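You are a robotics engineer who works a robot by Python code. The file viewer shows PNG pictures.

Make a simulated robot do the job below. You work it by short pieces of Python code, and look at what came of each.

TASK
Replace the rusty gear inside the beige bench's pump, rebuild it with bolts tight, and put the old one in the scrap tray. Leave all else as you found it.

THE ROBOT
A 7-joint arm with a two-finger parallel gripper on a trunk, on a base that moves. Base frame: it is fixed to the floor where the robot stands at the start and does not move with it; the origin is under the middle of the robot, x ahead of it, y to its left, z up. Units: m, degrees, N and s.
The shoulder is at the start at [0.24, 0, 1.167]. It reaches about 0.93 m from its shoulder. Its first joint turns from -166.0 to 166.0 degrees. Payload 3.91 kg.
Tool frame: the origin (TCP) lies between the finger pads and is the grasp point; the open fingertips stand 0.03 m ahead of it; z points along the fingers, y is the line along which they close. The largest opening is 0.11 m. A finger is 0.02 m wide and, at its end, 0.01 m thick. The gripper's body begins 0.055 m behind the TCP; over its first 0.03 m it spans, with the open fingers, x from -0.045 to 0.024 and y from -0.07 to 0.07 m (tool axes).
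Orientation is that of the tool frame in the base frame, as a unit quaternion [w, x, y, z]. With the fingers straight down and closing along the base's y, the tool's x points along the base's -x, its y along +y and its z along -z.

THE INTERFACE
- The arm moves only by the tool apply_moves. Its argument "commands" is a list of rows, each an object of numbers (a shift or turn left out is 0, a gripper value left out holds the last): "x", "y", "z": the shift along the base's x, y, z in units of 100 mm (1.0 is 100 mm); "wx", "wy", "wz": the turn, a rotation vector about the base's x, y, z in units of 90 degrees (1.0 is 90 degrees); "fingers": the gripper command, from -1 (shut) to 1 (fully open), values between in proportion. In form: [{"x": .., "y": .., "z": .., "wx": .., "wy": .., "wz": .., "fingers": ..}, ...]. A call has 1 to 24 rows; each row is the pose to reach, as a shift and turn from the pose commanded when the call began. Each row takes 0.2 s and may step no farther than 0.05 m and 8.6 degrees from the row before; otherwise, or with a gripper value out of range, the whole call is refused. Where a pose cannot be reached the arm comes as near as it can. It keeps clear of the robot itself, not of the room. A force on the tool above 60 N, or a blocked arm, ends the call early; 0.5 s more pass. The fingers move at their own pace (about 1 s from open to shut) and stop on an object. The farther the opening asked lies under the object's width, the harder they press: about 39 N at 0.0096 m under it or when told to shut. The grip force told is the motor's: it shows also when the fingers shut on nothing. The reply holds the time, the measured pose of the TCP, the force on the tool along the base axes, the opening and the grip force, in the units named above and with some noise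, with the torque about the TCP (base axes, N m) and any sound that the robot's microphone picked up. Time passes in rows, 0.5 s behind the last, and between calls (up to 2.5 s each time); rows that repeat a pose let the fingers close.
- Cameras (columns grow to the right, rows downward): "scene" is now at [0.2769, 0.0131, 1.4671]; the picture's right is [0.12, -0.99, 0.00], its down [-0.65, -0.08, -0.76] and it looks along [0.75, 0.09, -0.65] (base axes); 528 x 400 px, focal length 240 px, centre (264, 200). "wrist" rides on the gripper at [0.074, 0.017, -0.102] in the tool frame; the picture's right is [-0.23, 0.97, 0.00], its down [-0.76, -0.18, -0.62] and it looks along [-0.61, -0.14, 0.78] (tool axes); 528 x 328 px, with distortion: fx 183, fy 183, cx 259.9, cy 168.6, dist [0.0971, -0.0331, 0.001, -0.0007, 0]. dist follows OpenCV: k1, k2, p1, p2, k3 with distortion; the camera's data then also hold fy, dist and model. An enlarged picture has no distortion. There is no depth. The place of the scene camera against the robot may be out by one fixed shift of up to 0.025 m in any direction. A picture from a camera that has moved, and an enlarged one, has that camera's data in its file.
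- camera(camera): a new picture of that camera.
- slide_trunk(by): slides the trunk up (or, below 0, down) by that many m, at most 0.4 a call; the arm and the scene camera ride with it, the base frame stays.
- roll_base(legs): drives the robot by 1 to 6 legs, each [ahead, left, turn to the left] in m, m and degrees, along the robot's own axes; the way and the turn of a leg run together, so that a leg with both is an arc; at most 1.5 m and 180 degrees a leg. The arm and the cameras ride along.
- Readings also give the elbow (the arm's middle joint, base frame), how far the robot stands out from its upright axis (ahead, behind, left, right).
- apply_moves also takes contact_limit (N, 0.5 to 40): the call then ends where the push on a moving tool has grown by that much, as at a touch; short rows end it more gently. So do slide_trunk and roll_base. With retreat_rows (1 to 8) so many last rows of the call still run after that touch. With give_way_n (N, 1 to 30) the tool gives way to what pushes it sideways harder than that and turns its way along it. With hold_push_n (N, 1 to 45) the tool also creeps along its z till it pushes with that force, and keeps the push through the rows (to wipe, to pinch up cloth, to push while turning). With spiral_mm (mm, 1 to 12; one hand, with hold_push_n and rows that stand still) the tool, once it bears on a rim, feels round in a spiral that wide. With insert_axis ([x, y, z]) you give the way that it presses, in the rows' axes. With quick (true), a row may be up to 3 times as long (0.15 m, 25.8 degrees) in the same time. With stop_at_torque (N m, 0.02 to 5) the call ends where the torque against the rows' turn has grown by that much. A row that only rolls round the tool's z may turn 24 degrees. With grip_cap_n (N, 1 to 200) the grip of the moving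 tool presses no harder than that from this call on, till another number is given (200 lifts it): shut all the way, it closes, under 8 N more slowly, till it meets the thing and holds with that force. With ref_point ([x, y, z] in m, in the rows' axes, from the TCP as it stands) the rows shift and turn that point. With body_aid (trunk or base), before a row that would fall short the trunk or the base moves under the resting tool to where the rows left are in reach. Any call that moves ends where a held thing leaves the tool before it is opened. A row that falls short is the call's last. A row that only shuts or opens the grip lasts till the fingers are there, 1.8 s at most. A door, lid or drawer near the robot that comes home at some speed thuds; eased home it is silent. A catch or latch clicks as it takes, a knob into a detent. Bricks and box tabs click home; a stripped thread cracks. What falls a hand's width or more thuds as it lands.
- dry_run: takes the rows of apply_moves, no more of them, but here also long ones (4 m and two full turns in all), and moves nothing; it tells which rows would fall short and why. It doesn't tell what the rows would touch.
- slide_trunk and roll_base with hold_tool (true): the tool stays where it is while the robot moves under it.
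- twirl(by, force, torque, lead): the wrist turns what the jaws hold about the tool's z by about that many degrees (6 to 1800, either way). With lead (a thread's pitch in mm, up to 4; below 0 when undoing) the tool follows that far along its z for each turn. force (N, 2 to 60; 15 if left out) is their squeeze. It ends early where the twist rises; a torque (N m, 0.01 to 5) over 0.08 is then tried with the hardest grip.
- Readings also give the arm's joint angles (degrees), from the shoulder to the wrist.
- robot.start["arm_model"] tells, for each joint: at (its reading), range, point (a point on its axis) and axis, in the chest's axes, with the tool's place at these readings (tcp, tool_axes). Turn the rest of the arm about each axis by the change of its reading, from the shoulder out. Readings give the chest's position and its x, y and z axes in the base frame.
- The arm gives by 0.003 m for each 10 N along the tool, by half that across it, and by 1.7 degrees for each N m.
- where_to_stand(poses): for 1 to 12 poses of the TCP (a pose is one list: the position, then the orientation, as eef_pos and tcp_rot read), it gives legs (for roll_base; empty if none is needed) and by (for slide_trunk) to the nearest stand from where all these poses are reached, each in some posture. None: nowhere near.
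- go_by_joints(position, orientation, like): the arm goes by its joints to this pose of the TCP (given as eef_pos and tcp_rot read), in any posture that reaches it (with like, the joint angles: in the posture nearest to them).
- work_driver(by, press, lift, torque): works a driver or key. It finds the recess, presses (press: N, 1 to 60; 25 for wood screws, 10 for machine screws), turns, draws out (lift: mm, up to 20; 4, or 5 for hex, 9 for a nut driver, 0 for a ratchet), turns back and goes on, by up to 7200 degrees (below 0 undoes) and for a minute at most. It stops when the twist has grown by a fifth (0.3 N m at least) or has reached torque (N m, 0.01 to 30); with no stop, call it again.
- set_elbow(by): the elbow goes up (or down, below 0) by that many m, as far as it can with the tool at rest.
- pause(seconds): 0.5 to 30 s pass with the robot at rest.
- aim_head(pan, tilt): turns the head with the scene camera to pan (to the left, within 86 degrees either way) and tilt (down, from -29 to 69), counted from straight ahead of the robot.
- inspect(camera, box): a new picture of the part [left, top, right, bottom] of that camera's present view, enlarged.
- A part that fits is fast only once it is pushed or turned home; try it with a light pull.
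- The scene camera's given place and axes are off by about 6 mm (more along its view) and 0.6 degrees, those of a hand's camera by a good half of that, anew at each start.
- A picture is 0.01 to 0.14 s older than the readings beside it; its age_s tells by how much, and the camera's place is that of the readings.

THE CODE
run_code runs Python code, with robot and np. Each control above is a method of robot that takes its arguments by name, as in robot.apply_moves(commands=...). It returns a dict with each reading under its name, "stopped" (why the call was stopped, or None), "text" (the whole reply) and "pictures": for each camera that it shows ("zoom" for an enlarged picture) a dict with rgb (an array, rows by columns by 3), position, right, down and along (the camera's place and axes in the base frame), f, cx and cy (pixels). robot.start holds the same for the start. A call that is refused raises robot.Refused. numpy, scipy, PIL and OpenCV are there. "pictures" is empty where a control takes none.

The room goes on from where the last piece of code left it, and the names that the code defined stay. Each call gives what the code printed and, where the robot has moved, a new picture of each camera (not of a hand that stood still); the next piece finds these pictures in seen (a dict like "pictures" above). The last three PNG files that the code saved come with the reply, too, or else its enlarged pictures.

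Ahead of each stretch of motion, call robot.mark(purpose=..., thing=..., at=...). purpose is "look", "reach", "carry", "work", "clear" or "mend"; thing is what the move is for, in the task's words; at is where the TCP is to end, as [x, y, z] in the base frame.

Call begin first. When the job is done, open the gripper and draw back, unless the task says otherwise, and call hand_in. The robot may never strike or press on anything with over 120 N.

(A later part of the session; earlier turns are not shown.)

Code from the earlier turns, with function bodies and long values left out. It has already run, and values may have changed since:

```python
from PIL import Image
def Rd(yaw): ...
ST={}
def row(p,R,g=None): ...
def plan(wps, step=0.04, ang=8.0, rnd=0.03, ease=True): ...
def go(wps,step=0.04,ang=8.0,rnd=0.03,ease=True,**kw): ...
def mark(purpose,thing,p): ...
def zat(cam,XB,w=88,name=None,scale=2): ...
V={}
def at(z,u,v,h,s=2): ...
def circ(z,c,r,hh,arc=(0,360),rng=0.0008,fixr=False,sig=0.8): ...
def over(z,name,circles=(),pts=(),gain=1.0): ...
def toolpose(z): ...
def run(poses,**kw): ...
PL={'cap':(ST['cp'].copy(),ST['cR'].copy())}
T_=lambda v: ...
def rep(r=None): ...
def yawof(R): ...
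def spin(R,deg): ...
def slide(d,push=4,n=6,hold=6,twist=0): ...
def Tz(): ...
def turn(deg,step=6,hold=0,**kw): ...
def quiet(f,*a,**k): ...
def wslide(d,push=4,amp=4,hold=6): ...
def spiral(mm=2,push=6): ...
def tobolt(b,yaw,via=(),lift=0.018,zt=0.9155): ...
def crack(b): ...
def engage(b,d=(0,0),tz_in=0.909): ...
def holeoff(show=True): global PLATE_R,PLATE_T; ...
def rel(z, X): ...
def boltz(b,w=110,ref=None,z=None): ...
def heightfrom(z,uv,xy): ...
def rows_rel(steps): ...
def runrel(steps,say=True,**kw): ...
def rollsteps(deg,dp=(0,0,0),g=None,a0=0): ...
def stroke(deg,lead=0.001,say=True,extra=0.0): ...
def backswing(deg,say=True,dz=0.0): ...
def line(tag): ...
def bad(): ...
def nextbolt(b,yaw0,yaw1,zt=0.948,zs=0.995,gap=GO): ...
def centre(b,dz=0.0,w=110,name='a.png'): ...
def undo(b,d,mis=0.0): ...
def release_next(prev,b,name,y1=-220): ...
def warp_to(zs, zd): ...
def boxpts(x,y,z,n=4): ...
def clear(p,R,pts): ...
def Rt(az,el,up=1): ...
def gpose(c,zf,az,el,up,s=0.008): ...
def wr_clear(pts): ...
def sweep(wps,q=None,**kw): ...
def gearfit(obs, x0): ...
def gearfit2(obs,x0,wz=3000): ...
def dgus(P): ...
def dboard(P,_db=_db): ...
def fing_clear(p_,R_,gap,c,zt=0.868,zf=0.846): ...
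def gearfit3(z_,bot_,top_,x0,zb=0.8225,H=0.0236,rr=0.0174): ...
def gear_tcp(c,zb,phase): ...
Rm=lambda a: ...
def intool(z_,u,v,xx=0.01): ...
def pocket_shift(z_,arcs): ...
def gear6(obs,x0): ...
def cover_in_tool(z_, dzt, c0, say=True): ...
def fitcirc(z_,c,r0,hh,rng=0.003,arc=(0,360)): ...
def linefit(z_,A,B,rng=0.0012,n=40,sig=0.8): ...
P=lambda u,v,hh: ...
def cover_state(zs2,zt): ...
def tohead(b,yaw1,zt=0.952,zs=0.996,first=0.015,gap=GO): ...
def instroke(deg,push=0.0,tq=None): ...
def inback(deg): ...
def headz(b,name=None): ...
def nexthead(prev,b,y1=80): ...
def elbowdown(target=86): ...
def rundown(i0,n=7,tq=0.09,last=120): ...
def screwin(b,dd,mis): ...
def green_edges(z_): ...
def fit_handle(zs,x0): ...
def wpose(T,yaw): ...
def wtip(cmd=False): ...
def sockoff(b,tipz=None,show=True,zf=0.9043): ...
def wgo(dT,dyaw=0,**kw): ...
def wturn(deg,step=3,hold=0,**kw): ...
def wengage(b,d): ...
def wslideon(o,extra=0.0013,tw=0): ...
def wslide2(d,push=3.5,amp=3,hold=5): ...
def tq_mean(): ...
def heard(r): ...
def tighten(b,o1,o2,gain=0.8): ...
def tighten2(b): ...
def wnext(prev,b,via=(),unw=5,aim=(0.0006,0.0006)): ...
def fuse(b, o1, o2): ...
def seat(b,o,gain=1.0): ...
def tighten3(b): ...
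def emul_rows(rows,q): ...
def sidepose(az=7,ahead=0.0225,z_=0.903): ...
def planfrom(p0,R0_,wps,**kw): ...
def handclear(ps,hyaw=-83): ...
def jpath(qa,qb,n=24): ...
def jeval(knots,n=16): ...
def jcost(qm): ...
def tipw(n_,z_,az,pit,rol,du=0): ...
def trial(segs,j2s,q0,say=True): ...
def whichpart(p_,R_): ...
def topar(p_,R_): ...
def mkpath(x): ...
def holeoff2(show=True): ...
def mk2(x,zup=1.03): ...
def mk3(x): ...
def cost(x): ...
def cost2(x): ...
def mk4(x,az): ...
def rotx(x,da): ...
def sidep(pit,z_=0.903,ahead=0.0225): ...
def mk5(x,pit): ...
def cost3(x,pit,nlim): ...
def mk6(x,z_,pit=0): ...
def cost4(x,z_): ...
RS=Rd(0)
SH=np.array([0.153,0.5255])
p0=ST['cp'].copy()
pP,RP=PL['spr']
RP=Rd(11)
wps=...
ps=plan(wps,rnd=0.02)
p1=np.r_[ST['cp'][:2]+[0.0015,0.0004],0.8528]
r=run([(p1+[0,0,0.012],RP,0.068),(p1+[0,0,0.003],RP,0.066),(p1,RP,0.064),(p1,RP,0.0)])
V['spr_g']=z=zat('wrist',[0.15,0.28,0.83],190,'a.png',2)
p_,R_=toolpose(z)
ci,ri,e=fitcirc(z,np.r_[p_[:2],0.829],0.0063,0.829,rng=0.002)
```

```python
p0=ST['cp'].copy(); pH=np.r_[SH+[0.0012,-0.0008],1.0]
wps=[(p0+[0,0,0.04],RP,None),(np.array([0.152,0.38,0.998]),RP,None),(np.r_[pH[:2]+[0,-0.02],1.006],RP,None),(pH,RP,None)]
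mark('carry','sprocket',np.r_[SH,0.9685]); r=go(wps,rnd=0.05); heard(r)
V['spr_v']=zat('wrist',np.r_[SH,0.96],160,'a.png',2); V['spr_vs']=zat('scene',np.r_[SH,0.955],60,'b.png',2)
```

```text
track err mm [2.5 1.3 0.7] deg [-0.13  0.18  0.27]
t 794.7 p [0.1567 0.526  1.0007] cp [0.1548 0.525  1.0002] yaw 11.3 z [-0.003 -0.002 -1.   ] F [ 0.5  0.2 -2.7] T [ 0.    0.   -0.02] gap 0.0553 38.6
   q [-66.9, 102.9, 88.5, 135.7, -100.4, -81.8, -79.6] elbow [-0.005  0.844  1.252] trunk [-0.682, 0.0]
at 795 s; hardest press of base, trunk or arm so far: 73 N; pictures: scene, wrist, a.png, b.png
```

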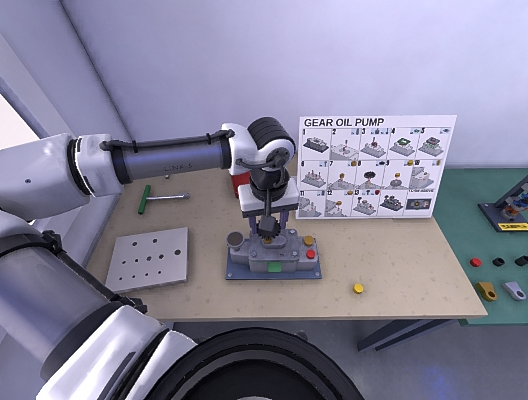

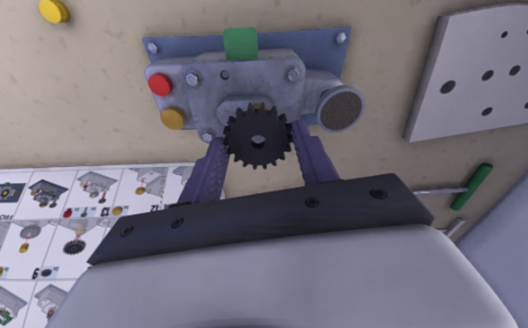

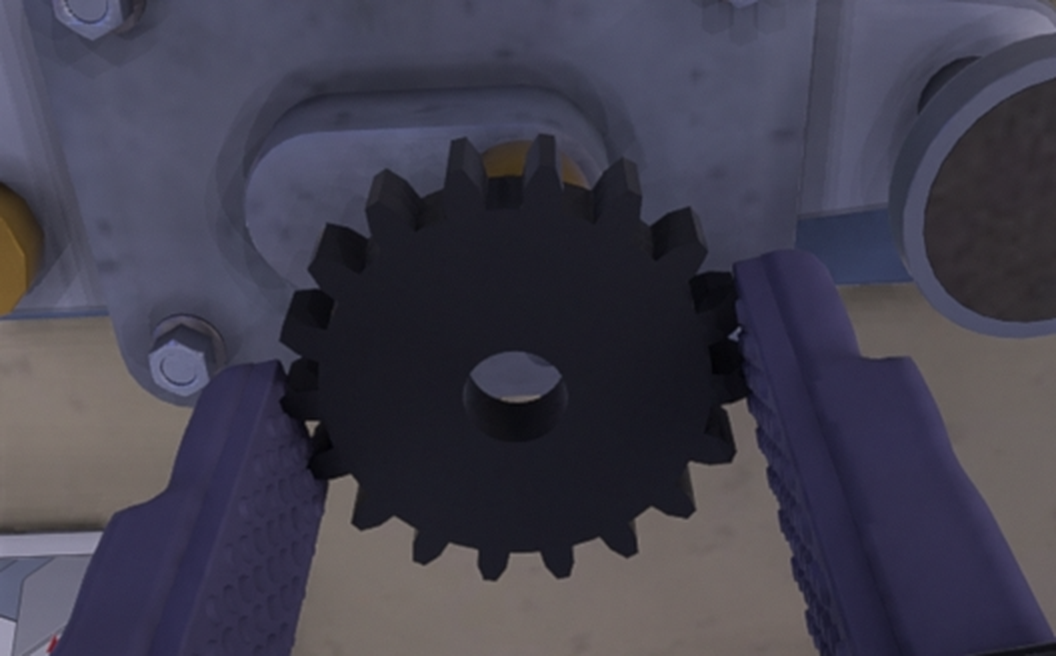

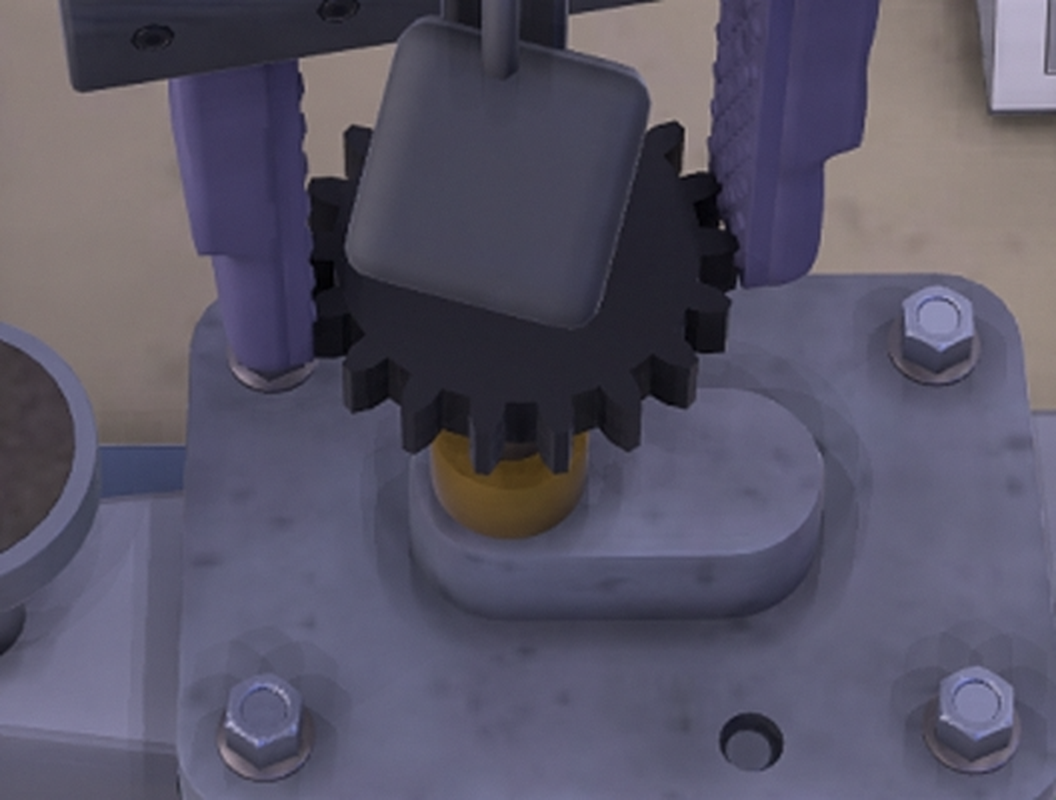

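```python
HB=0.915
zr=V['spc_v']
b1,r1,e1=fitcirc(zr,at(zr,161,462,HB),0.003,HB,rng=0.0006); b2,r2,e2=fitcirc(zr,at(zr,811,323,HB),0.003,HB,rng=0.0006)
sf,_,_=fitcirc(zr,at(zr,522,208,0.922),0.0064,0.922,rng=0.001,arc=(100,260))
print('ref',b1,r1,b2,r2,sf)
z=V['spr_v']; c1,r1,e1=fitcirc(z,at(z,179,368,HB),0.003,HB,rng=0.0006); print('now',c1,r1,e1)
shaft_now=c1[:2]+(sf-b1)[:2]
p_,R_=toolpose(z); h=p_[2]-(0.8524-0.829)
cb,rb,e=fitcirc(z,at(z,515,396,h),0.0063,h,rng=0.001); print('bore',cb,rb,'shaft',shaft_now,'off',((cb[:2]-shaft_now)*1e3).round(2),p_,rel(z,cb))
sp,rs_,e=fitcirc(z,np.r_[shaft_now,0.922],0.0105,0.922,rng=0.001,arc=(150,205)); print('spacer foot',sp,rs_)
over(z,'a.png',circles=[(cb,rb),(c1,r1),(np.r_[shaft_now,0.922],0.0105),(np.r_[shaft_now,0.936],0.0105)],gain=1.6)
# same measure in the picture taken just after the sprocket came off
z=V['spr_up']; c1,r1,e1=fitcirc(z,at(z,2*(627-528),2*(499-328),HB),0.003,HB,rng=0.0008); sn=c1[:2]+(sf-b1)[:2]; p_,R_=toolpose(z); h=p_[2]-(0.8533-0.829)
cb2,rb2,e=fitcirc(z,at(z,2*(787-528),2*(509-328),h),0.0063,h,rng=0.001); print('up: off',((cb2[:2]-sn)*1e3).round(2),rb2,r1)
z=V['spr_on']; c1,r1,e1=fitcirc(z,at(z,2*(82),2*(511-328),HB),0.003,HB,rng=0.001); sn=c1[:2]+(sf-b1)[:2]; p_,R_=toolpose(z); h=p_[2]-(0.8533-0.829)
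print('on: shaft rel',rel(z,np.r_[sn,0.94]),r1)
```

```text
ref [0.1817 0.4644 0.915 ] 0.0028160550509385082 [0.1805 0.5595 0.915 ] 0.0030015366959494027 [0.1523 0.5259 0.922 ]
now [0.1829 0.4643 0.915 ] 0.004357421166176188 0.0001150552457299887
bore [0.1547 0.5254 0.9785] 0.00629987994853785 shaft [0.1535 0.5258] off [ 1.18 -0.34] [0.156  0.5257 1.0019] [-0.0012 -0.0002]
spacer foot [0.1577 0.5267 0.922 ] 0.014892690961318851
up: off [ 1.48 -1.14] 0.006358093064705701 0.0039213012528612435
on: shaft rel [-0.0009  0.0016] 0.0037858817893087235
at 795 s; hardest press of base, trunk or arm so far: 73 N; pictures: a.png
```

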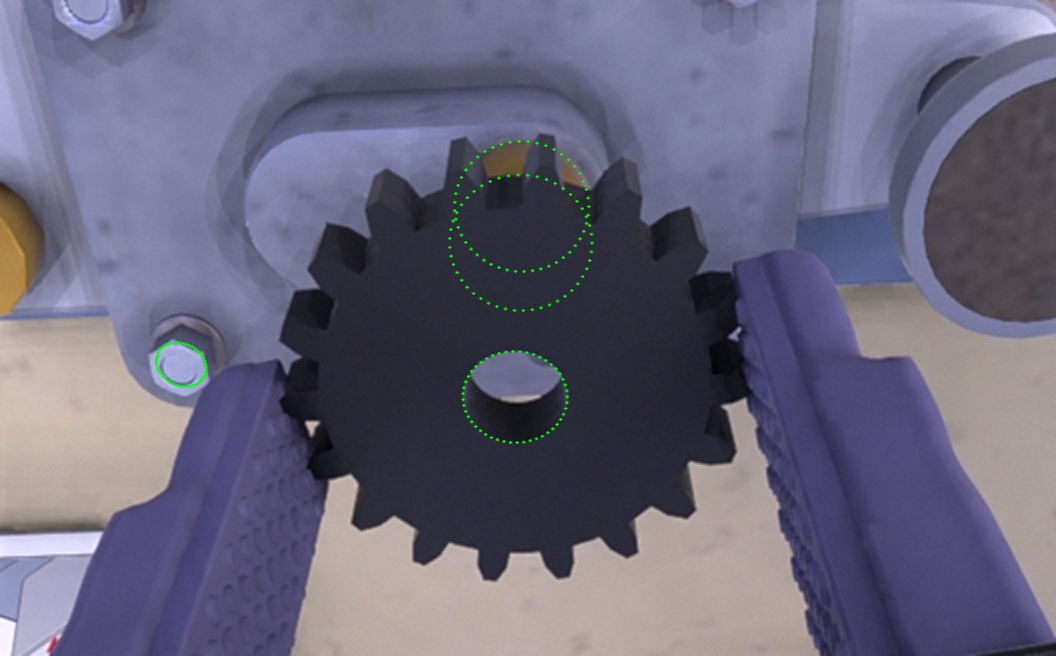

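```python
p0=ST['cp']+[-0.0011,0.0003,0]
r=run([(np.r_[p0[:2],zz],RP,None) for zz in (0.995,0.991,0.988,0.985,0.981,0.977,0.973,0.970,0.968,0.966,0.964,0.962)],contact_limit=7); heard(r)
V['spr_d']=zat('wrist',np.r_[SH,0.945],160,'a.png',2); z1=zat('scene',np.r_[SH,0.94],60,'b.png',2)
```

```text
t 797.5 p [0.1557 0.5248 0.9693] cp [0.1539 0.5253 0.9693] yaw 11.2 z [-0.     0.001 -1.   ] F [-0.  -0.6 -1.1] T [0.06 0.01 0.  ] gap 0.0553 38.6
   q [-66.0, 101.3, 93.7, 136.4, -95.3, -79.4, -81.0] elbow [0.    0.847 1.238] trunk [-0.685, -0.002]
   >> stopped in row 12: the force on the tool changed by as much as was asked; the commanded pose now lies on the row's line, as far along as the tool got
at 798 s; hardest press of base, trunk or arm so far: 73 N; pictures: scene, wrist, a.png, b.png
```

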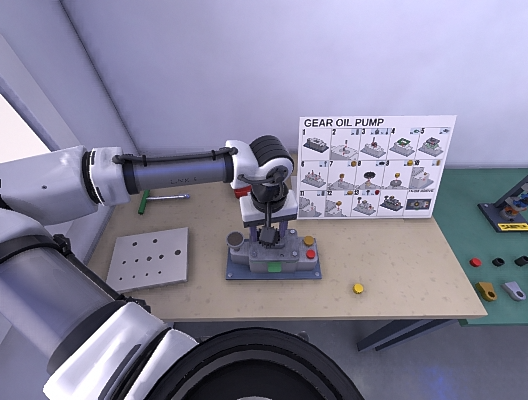

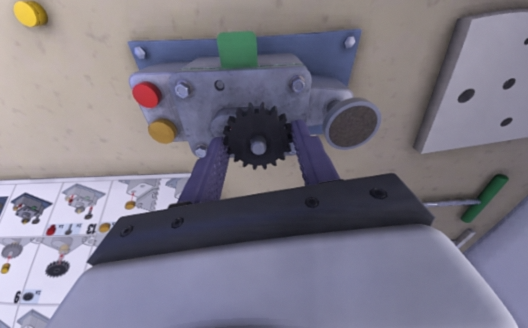

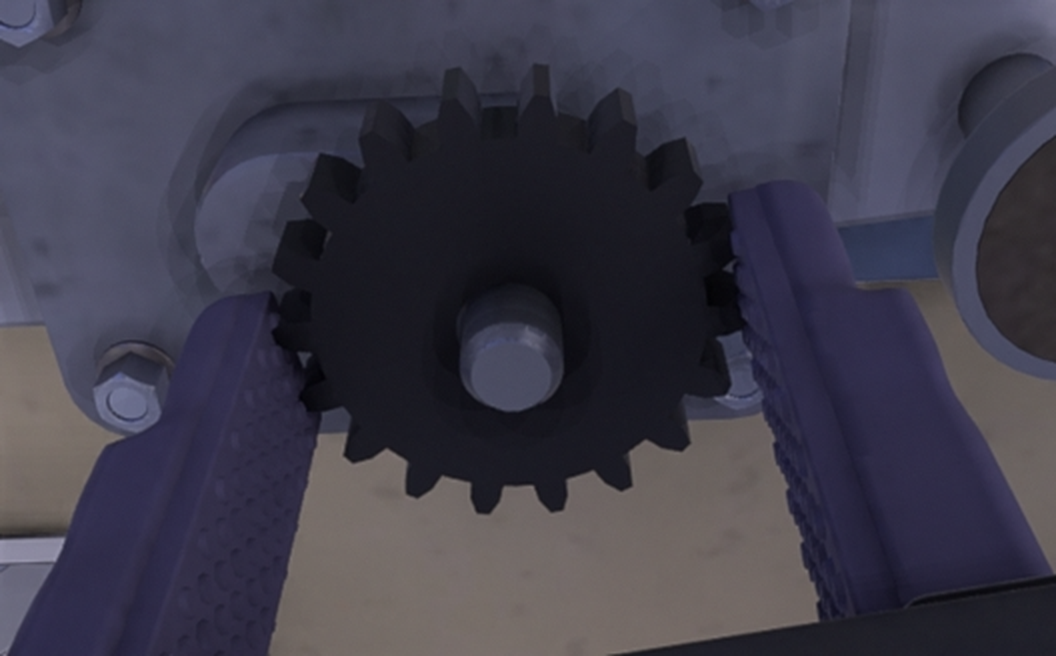

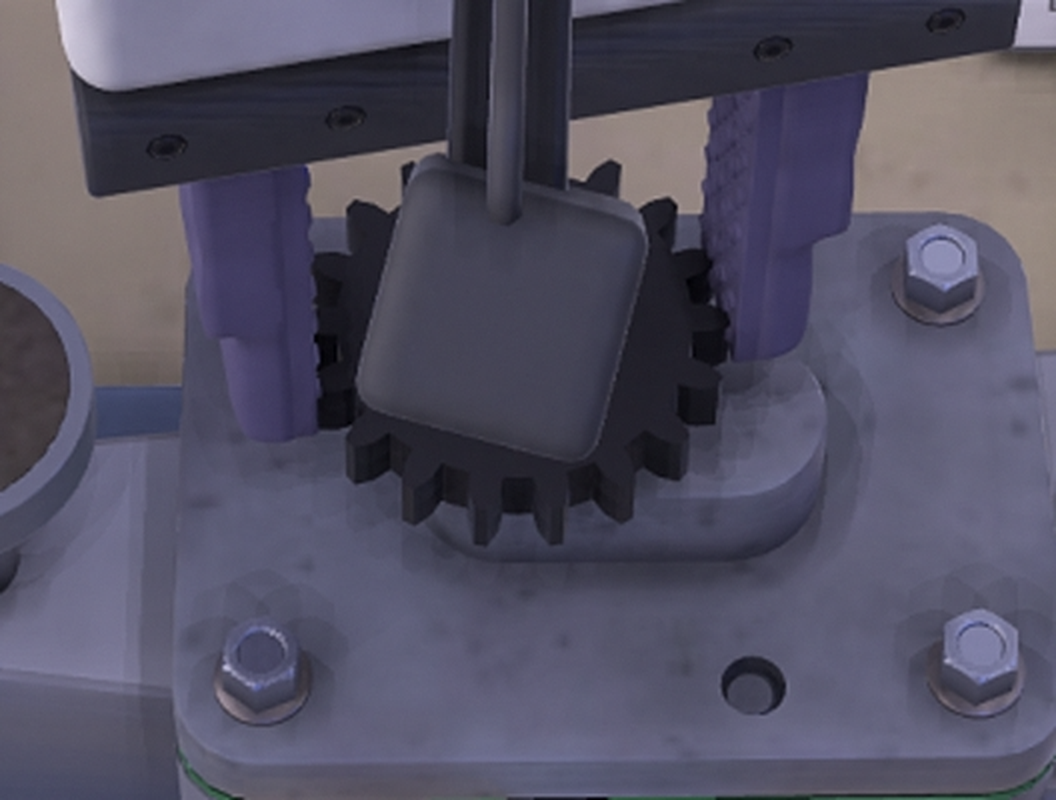

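```python
p0=ST['cp'].copy(); mark('clear','sprocket',p0+[0,0,0.04])
r=run([(p0,RP,0.070)])
p0=ST['cp'].copy(); pC,RC=PL['cap']; RC=Rd(0)
wps=[(p0+[0,0,0.040],RP,0.070),(np.r_[p0[:2]+[-0.004,-0.05],1.008],Rd(9),0.06),(np.array([0.115,0.37,0.97]),Rd(3),0.04),(pC+[0,0,0.06],RC,None),(pC+[0,0,0.026],RC,None)]
ps=plan(wps,rnd=0.02); print([(float(round(p_[1],3)),float(round(p_[2]-0.03,3))) for p_,_,_ in ps])
print(robot.dry_run(commands=[row(*c_) for c_ in ps])['text'])
mark('reach','cap',pC); r=run(ps); heard(r)
V['cap_h']=zat('wrist',[0.07,0.2992,0.83],130,'a.png',2); V['spr_seat']=zat('scene',np.r_[SH,0.94],60,'b.png',2)
W_=Image.new('RGB',(1056,656))
for i,k in enumerate(('w4_a','cap_set','w5_a','spr_on')): W_.paste(Image.fromarray(V[k]['rgb']),(528*(i%2),328*(i//2)))
W_.save('c.png')
```

```text
track err mm [ 1.2 -0.  -0.7] deg [ 0.    0.04 -0.13]
t 799.0 p [0.1551 0.5252 0.9687] cp [0.1542 0.5253 0.9691] yaw 10.9 z [-0.001  0.    -1.   ] F [ 1.1 -0.4 -0.5] T [-0.02  0.01  0.01] gap 0.0706 0.1
   q [-65.9, 101.1, 93.7, 136.5, -95.2, -79.5, -80.6] elbow [0.001 0.845 1.234] trunk [-0.685, -0.002]
   >> mean force: [0.28, 0.06, -0.38]
[(0.525, 0.961), (0.499, 0.979), (0.463, 0.973), (0.43, 0.962), (0.397, 0.95), (0.366, 0.936), (0.339, 0.916), (0.313, 0.895), (0.299, 0.864), (0.299, 0.85)]
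every row is in reach
   track err mm [-0.9 -0.7 -2.2] deg [0.31 0.01 0.  ]
t 801.4 p [0.0691 0.2985 0.8775] cp [0.0698 0.299  0.8792] yaw 0.0 z [-0.     0.005 -1.   ] F [-0.4  0.6  0.3] T [ 0.01  0.03 -0.02] gap 0.0404 0.1
   q [-20.0, 94.8, 107.8, 132.5, -81.5, -74.0, -113.1] elbow [0.174 0.628 1.19 ] trunk [-0.685, -0.002]
at 801 s; hardest press of base, trunk or arm so far: 73 N; pictures: scene, wrist, a.png, b.png, c.png
```

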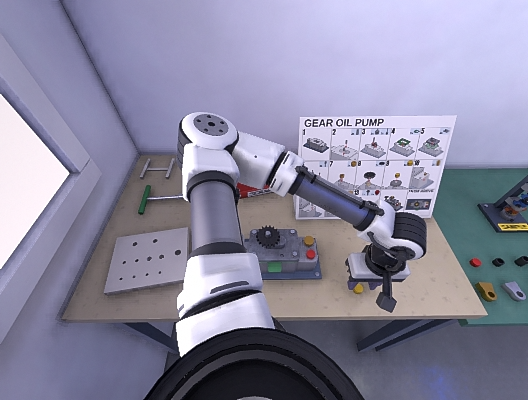

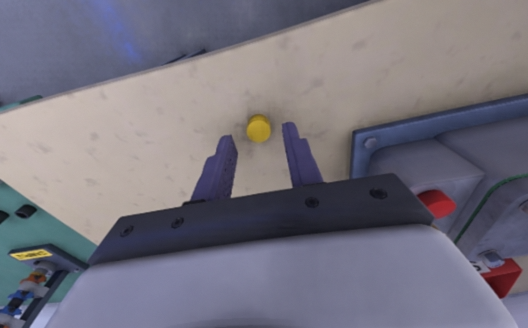

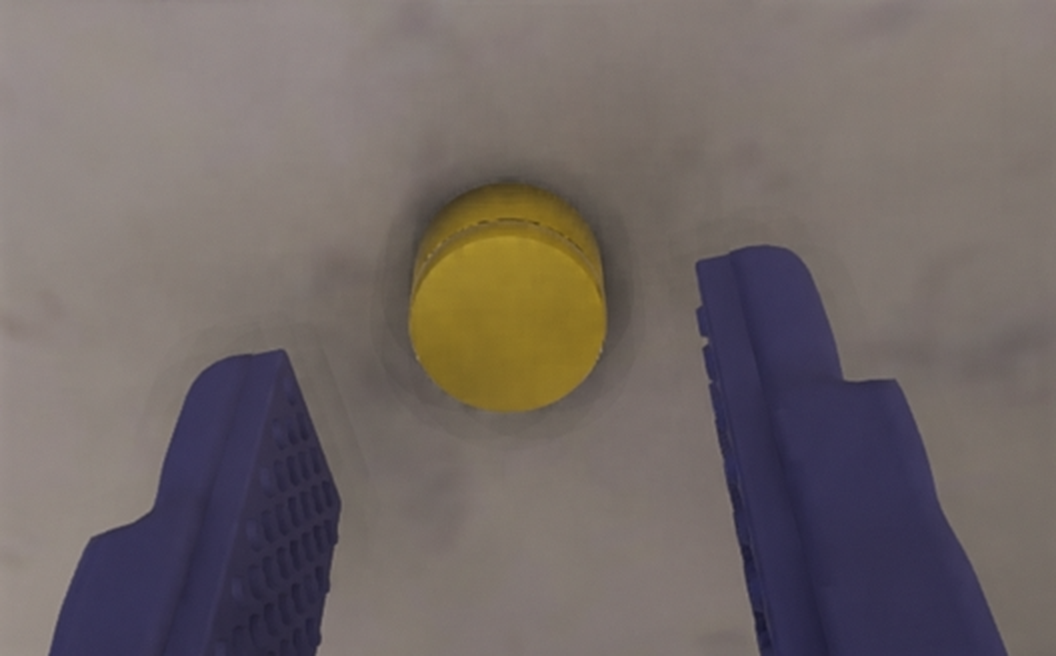

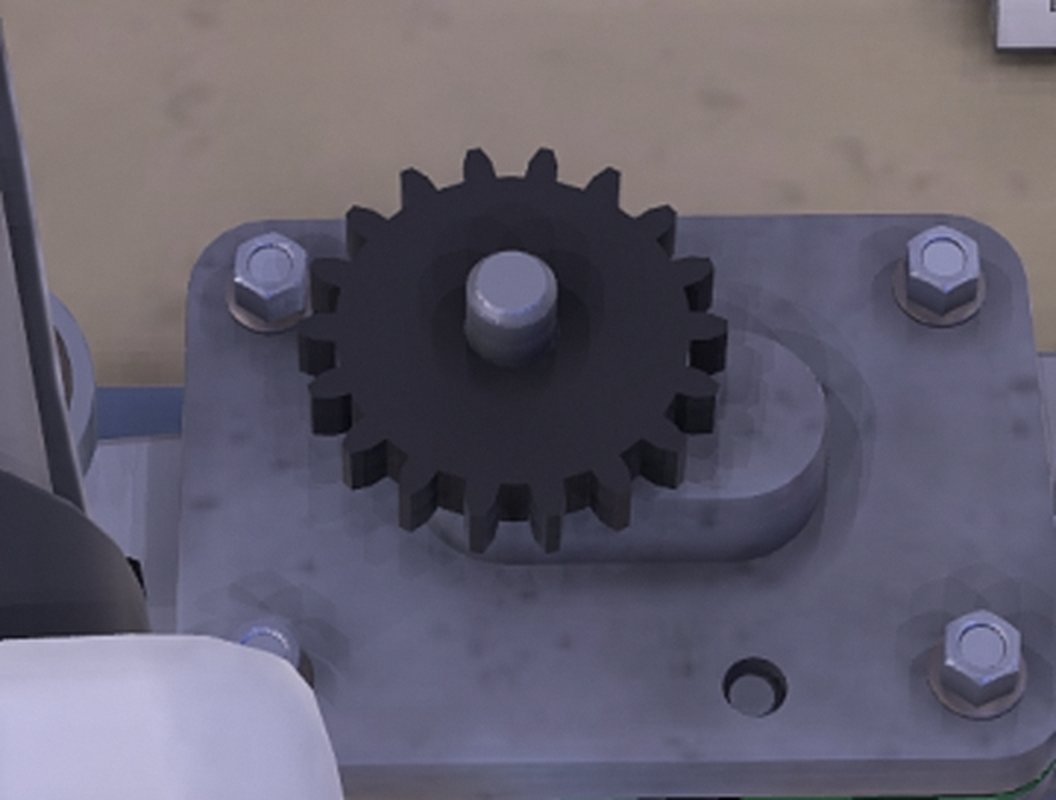

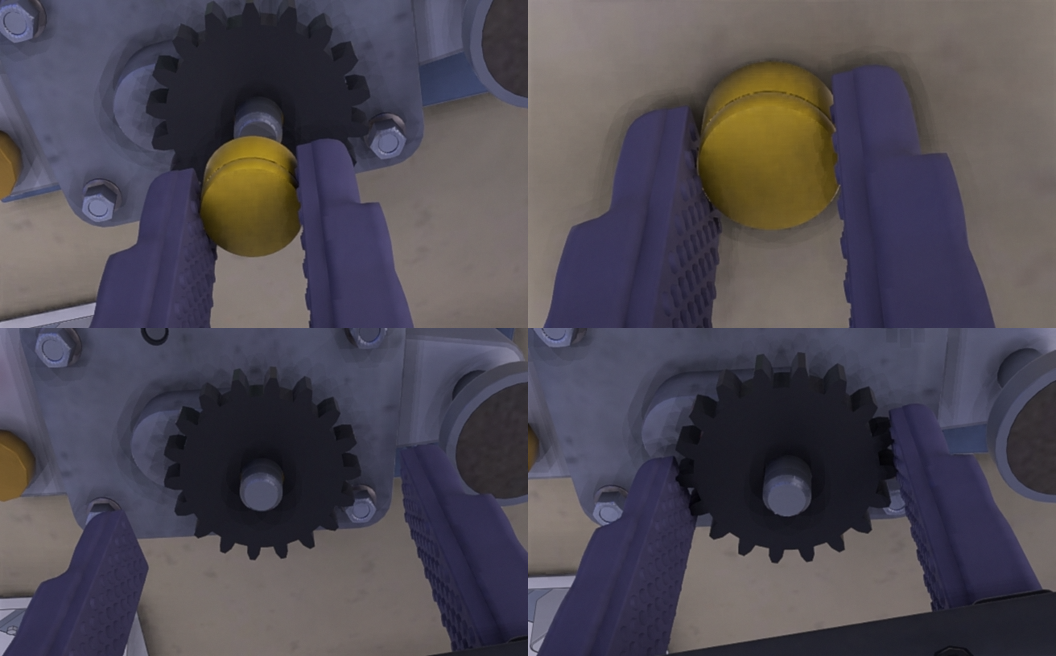

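```python
z=V['cap_h']
for h in (0.833,0.835):
    cc,rc,e=fitcirc(z,at(z,508,323,h),0.0105,h,rng=0.001); print(h,cc,rc,e,rel(z,cc))
d=rel(z,cc)
if np.linalg.norm(d)<0.003:
    p1=np.r_[ST['cp'][:2]+0.8*d,0.8535]
    r=run([(p1+[0,0,0.012],RC,0.035),(p1+[0,0,0.003],RC,0.032),(p1,RC,0.030),(p1,RC,0.0)]); heard(r)
    V['cap_g']=z=zat('wrist',[0.07,0.2992,0.83],110,'a.png',2)
    p_,R_=toolpose(z); cc,rc,e=fitcirc(z,np.r_[p_[:2],0.835],0.0105,0.835,rng=0.002); print(cc,rc,rel(z,cc),p_)
    over(z,'a.png',circles=[(cc,rc)])
```

```text
0.833 [0.07   0.2984 0.833 ] 0.010668048374623077 3.2488413935430045e-05 [ 0.0006 -0.0002]
0.835 [0.069  0.2987 0.835 ] 0.010524713337475669 3.085088127378955e-05 [-0.0004  0.    ]
   track err mm [ 1.   0.1 -0.1] deg [0.25 0.   0.03]
t 803.3 p [0.0704 0.2991 0.8534] cp [0.0697 0.2991 0.8535] yaw 0.0 z [-0.     0.004 -1.   ] F [-0.9 -0.2  0.1] T [-0.01 -0.    0.01] gap 0.0209 39.4
   q [-19.2, 93.0, 111.3, 131.3, -78.0, -72.3, -113.6] elbow [0.17  0.623 1.174] trunk [-0.685, -0.002]
[0.0691 0.2997 0.835 ] 0.010477119433912514 [-0.0009  0.0002] [0.07   0.2995 0.8534]
at 803 s; hardest press of base, trunk or arm so far: 73 N; pictures: scene, wrist, a.png
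```

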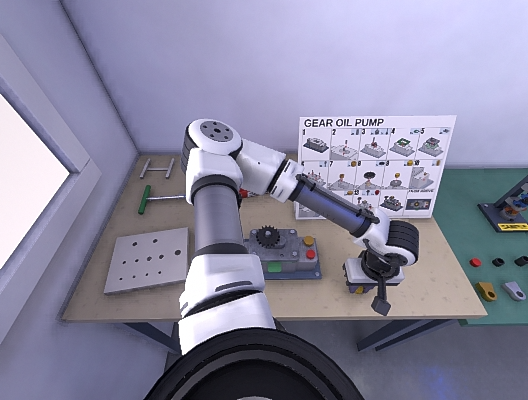

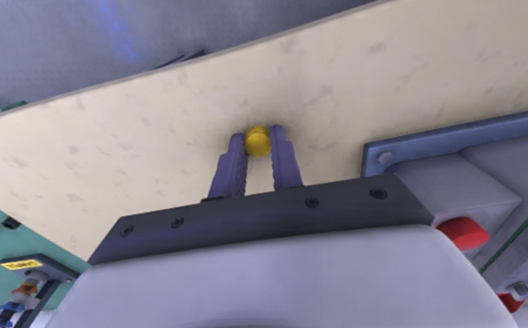

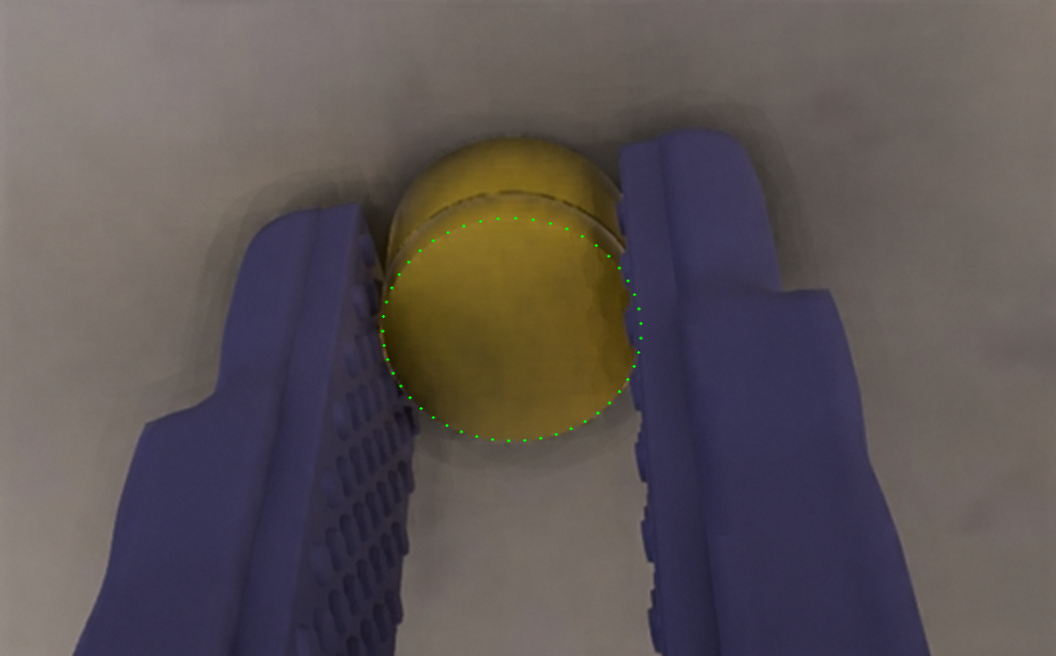

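```python
p0=ST['cp'].copy(); pH=np.r_[SH+[0.0,-0.0008],1.003]
wps=[(p0+[0,0,0.045],RC,None),(np.array([0.12,0.39,0.998]),RC,None),(np.r_[pH[:2]+[0,-0.02],1.008],RC,None),(pH,RC,None)]
mark('carry','cap',np.r_[SH,0.980]); r=go(wps,rnd=0.05); heard(r)
V['cap_v']=zat('wrist',np.r_[SH,0.96],130,'a.png',2); V['cap_vs']=zat('scene',np.r_[SH,0.955],60,'b.png',2)
```

```text
track err mm [0.7 2.1 0.2] deg [-0.06 -0.13  0.01]
t 805.7 p [0.1537 0.5268 1.0032] cp [0.1532 0.5252 1.003 ] yaw 0.0 z [ 0.002 -0.001 -1.   ] F [-0.2 -0.5  0. ] T [-0.02  0.    0.01] gap 0.0209 39.1
   q [-67.4, 102.7, 88.0, 136.4, -100.2, -82.2, -68.7] elbow [-0.011  0.848  1.252] trunk [-0.685, -0.002]
at 806 s; hardest press of base, trunk or arm so far: 73 N; pictures: scene, wrist, a.png, b.png
```

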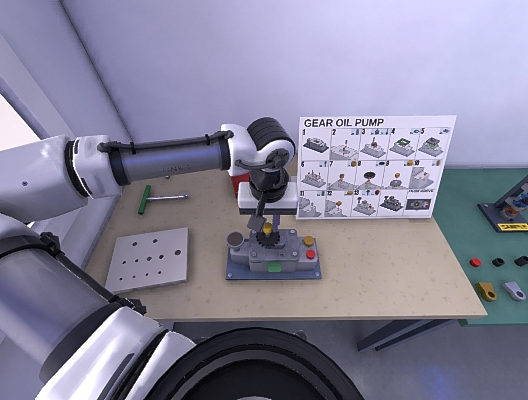

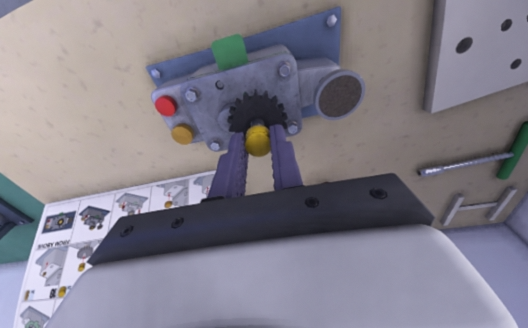

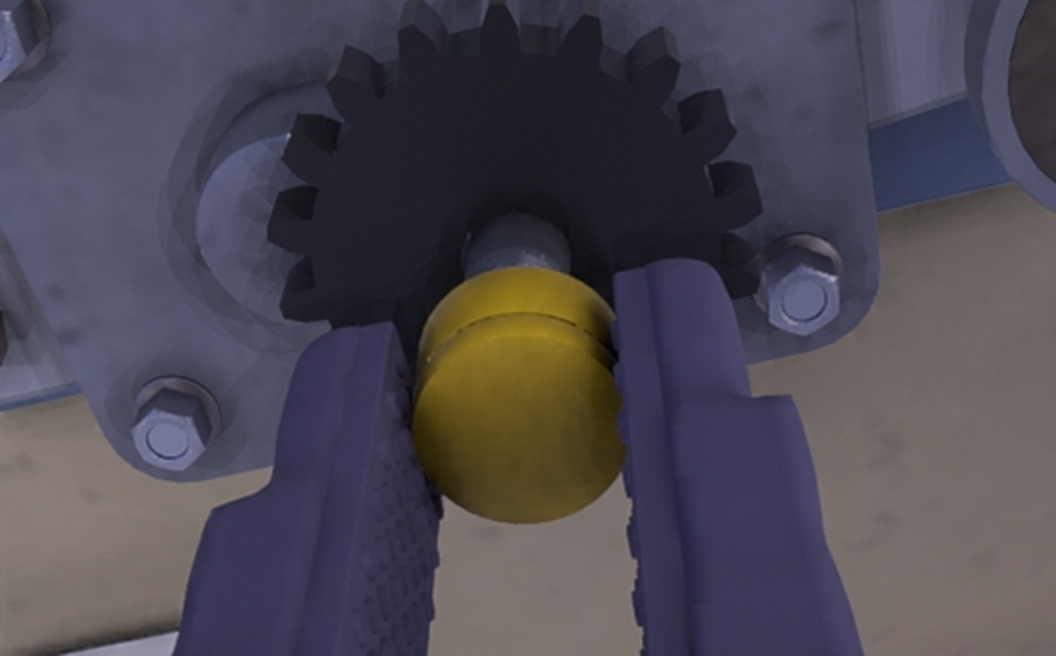

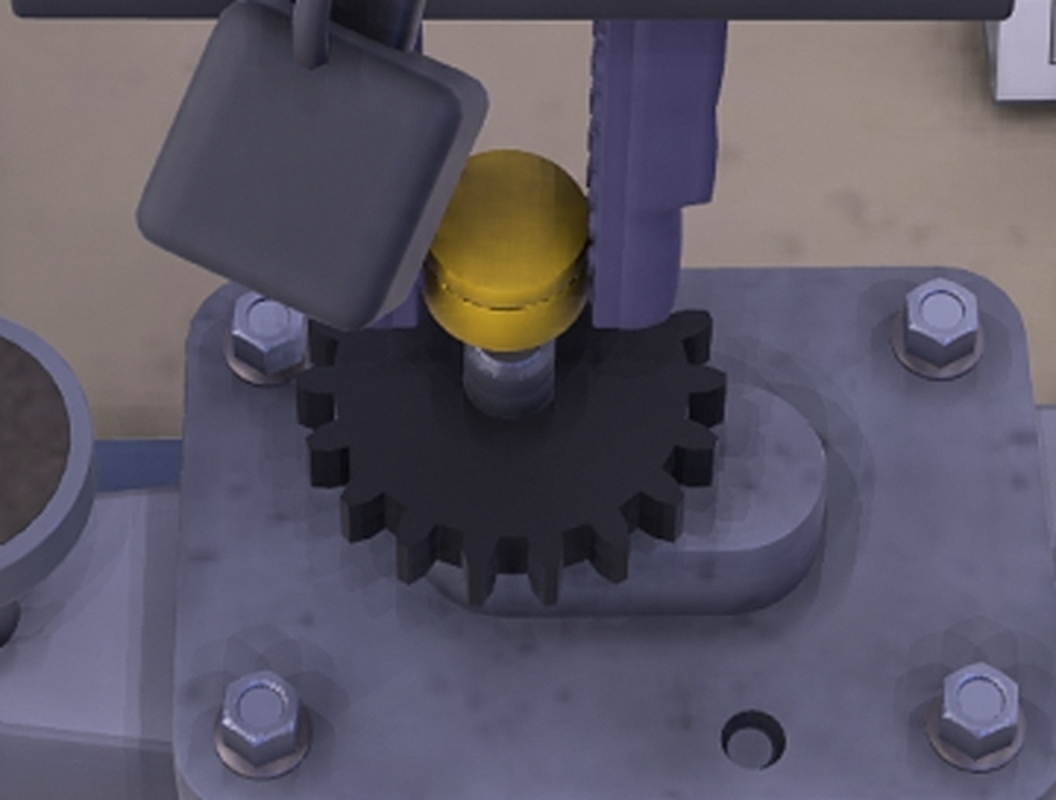

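```python
def capoff(z,cpx,spx,dz=0.0184,name=None):
    p_,R_=toolpose(z); h=p_[2]-dz
    cc,rc,e=fitcirc(z,at(z,*cpx,h),0.0105,h,rng=0.001)
    cs,rs,e2=circ(z,at(z,*spx,0.9455),0.006,0.9455,rng=0.001,arc=(100,260),fixr=True)
    print('cap',cc,round(rc,4),'shaft',cs,round(rs,4),'off',((cc-cs)[:2]*1e3).round(2),rel(z,cc),p_)
    if name: over(z,name,circles=[(cc,rc),(cs,rs)],gain=1.8)
    return cc,cs
cc,cs=capoff(V['cap_v'],(521,427),(517,260),name='a.png')
z=V['cap_v']; b1n,r1,_=circ(z,at(z,167,440,HB),0.0029,HB,rng=0.0005,fixr=True); b2n,r2,_=circ(z,at(z,803,299,HB),0.0029,HB,rng=0.0005,fixr=True)
sn=((b1n+b2n)/2+(sf-(b1+b2)/2))[:2]; print('shaft by bolts',sn,'off',((cc[:2]-sn)*1e3).round(2))
capoff(V['w4_a'],(504,420),(516,240),dz=0.0187,name='b.png')
z=V['cap_vs']; hs=ST['p'][2]-0.0184
c5,r5,e=fitcirc(z,at(z,507,222,hs),0.0105,hs,rng=0.001); c6,r6,e2=circ(z,at(z,509,380,0.9455),0.0061,0.9455,rng=0.001,arc=(100,260),fixr=True); print('scene',c5,r5,c6,r6,'off',((c5-c6)[:2]*1e3).round(2))
over(z,'c.png',circles=[(c5,r5),(c6,r6)],gain=1.5)
```

```text
cap [0.1528 0.5266 0.9849] 0.0105 shaft [0.1536 0.5258 0.9455] 0.006 off [-0.76  0.81] [-0.0009  0.0002] [0.1536 0.5265 1.0033]
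shaft by bolts [0.1539 0.5256] off [-1.08  0.97]
cap [0.1521 0.5246 0.9916] 0.0105 shaft [0.1521 0.5263 0.9455] 0.006 off [-0.02 -1.66] [-0.0021  0.0001] [0.1542 0.5244 1.0103]
scene [0.1538 0.5276 0.9848] 0.010654732785889192 [0.1539 0.5265 0.9455] 0.006100155881549451 off [-0.07  1.09]
at 806 s; hardest press of base, trunk or arm so far: 73 N; pictures: a.png, b.png, c.png
```

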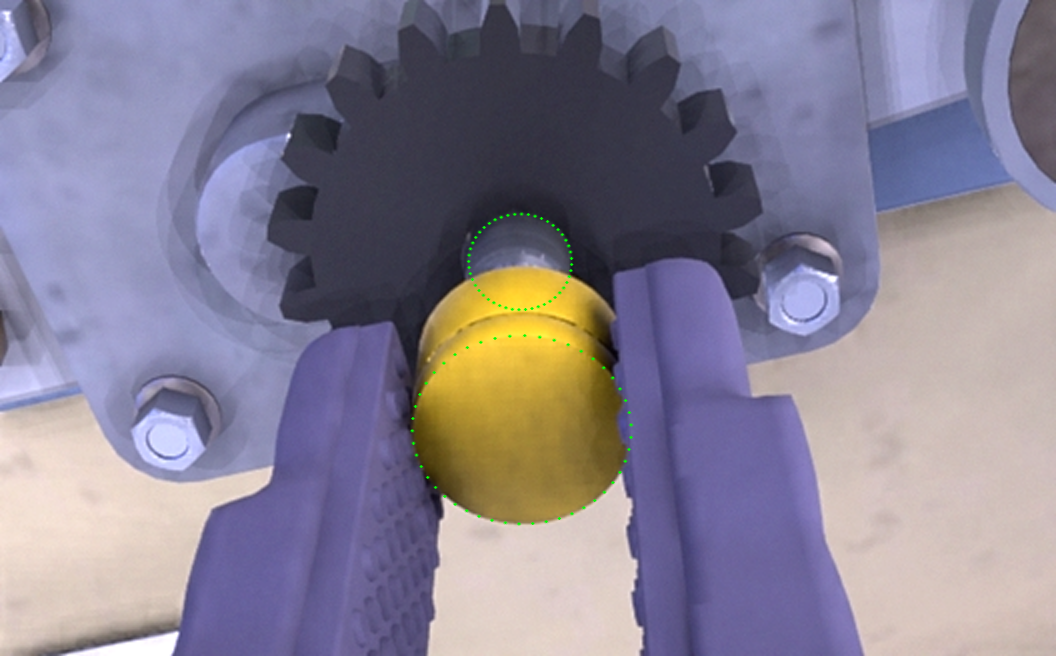

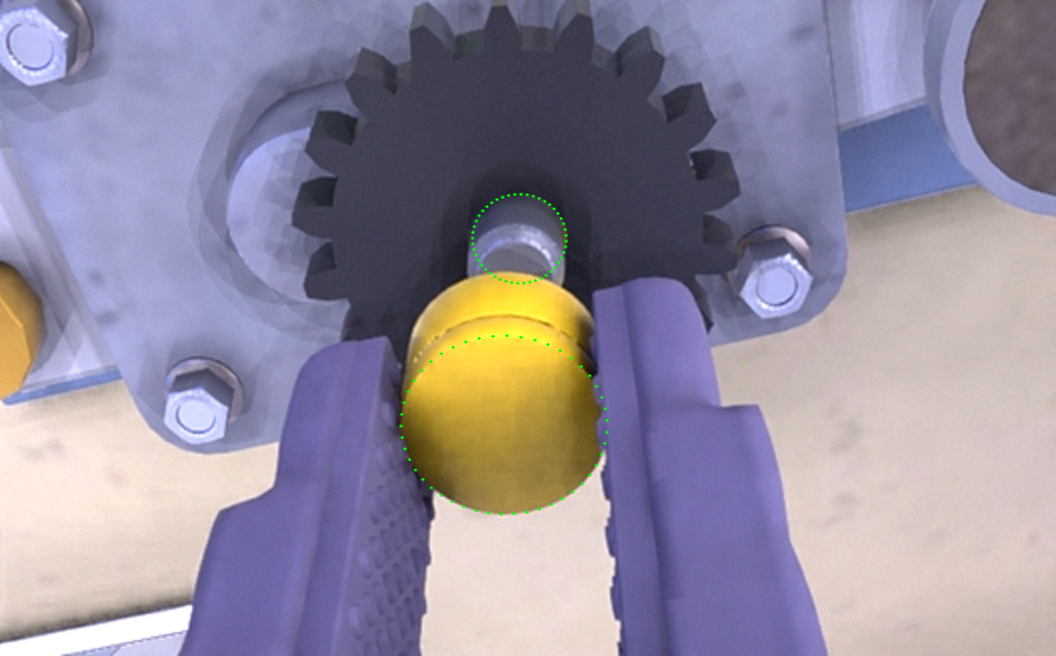

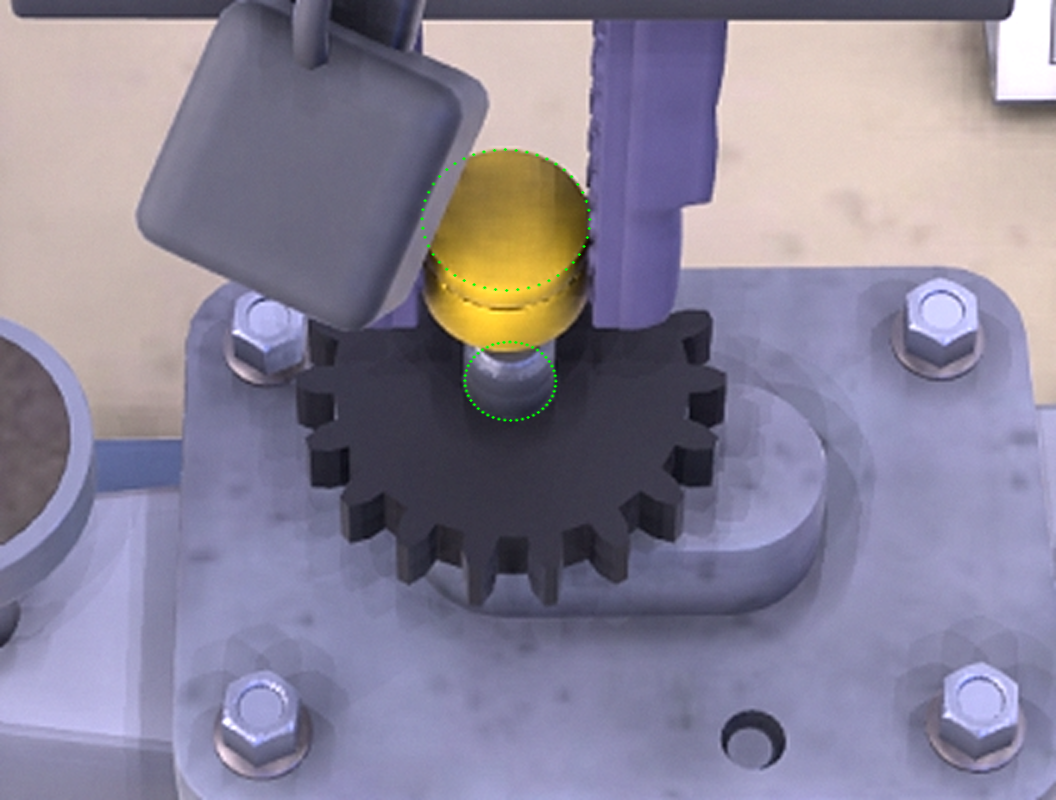

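```python
p0=ST['cp']+[0.0006,-0.0009,0]
r=run([(np.r_[p0[:2],zz],RC,None) for zz in (0.998,0.994,0.991,0.988,0.985,0.982,0.980,0.978,0.976,0.974)],contact_limit=8); heard(r)
V['cap_d']=zat('wrist',np.r_[SH,0.95],130,'a.png',2); z1=zat('scene',np.r_[SH,0.945],60,'b.png',2)
```

```text
t 808.1 p [0.1533 0.5247 0.9811] cp [0.1536 0.5245 0.9811] yaw 0.0 z [ 0.001  0.009 -1.   ] F [ 0.   3.5 -2.1] T [0.28 0.02 0.  ] gap 0.0209 39.1
   q [-66.1, 101.2, 91.5, 136.7, -96.5, -81.3, -70.1] elbow [-0.002  0.847  1.238] trunk [-0.685, -0.003]
   >> heard: snap
   >> stopped in row 10: the force on the tool changed by as much as was asked; the commanded pose now lies on the row's line, as far along as the tool got
at 808 s; hardest press of base, trunk or arm so far: 73 N; pictures: scene, wrist, a.png, b.png
```

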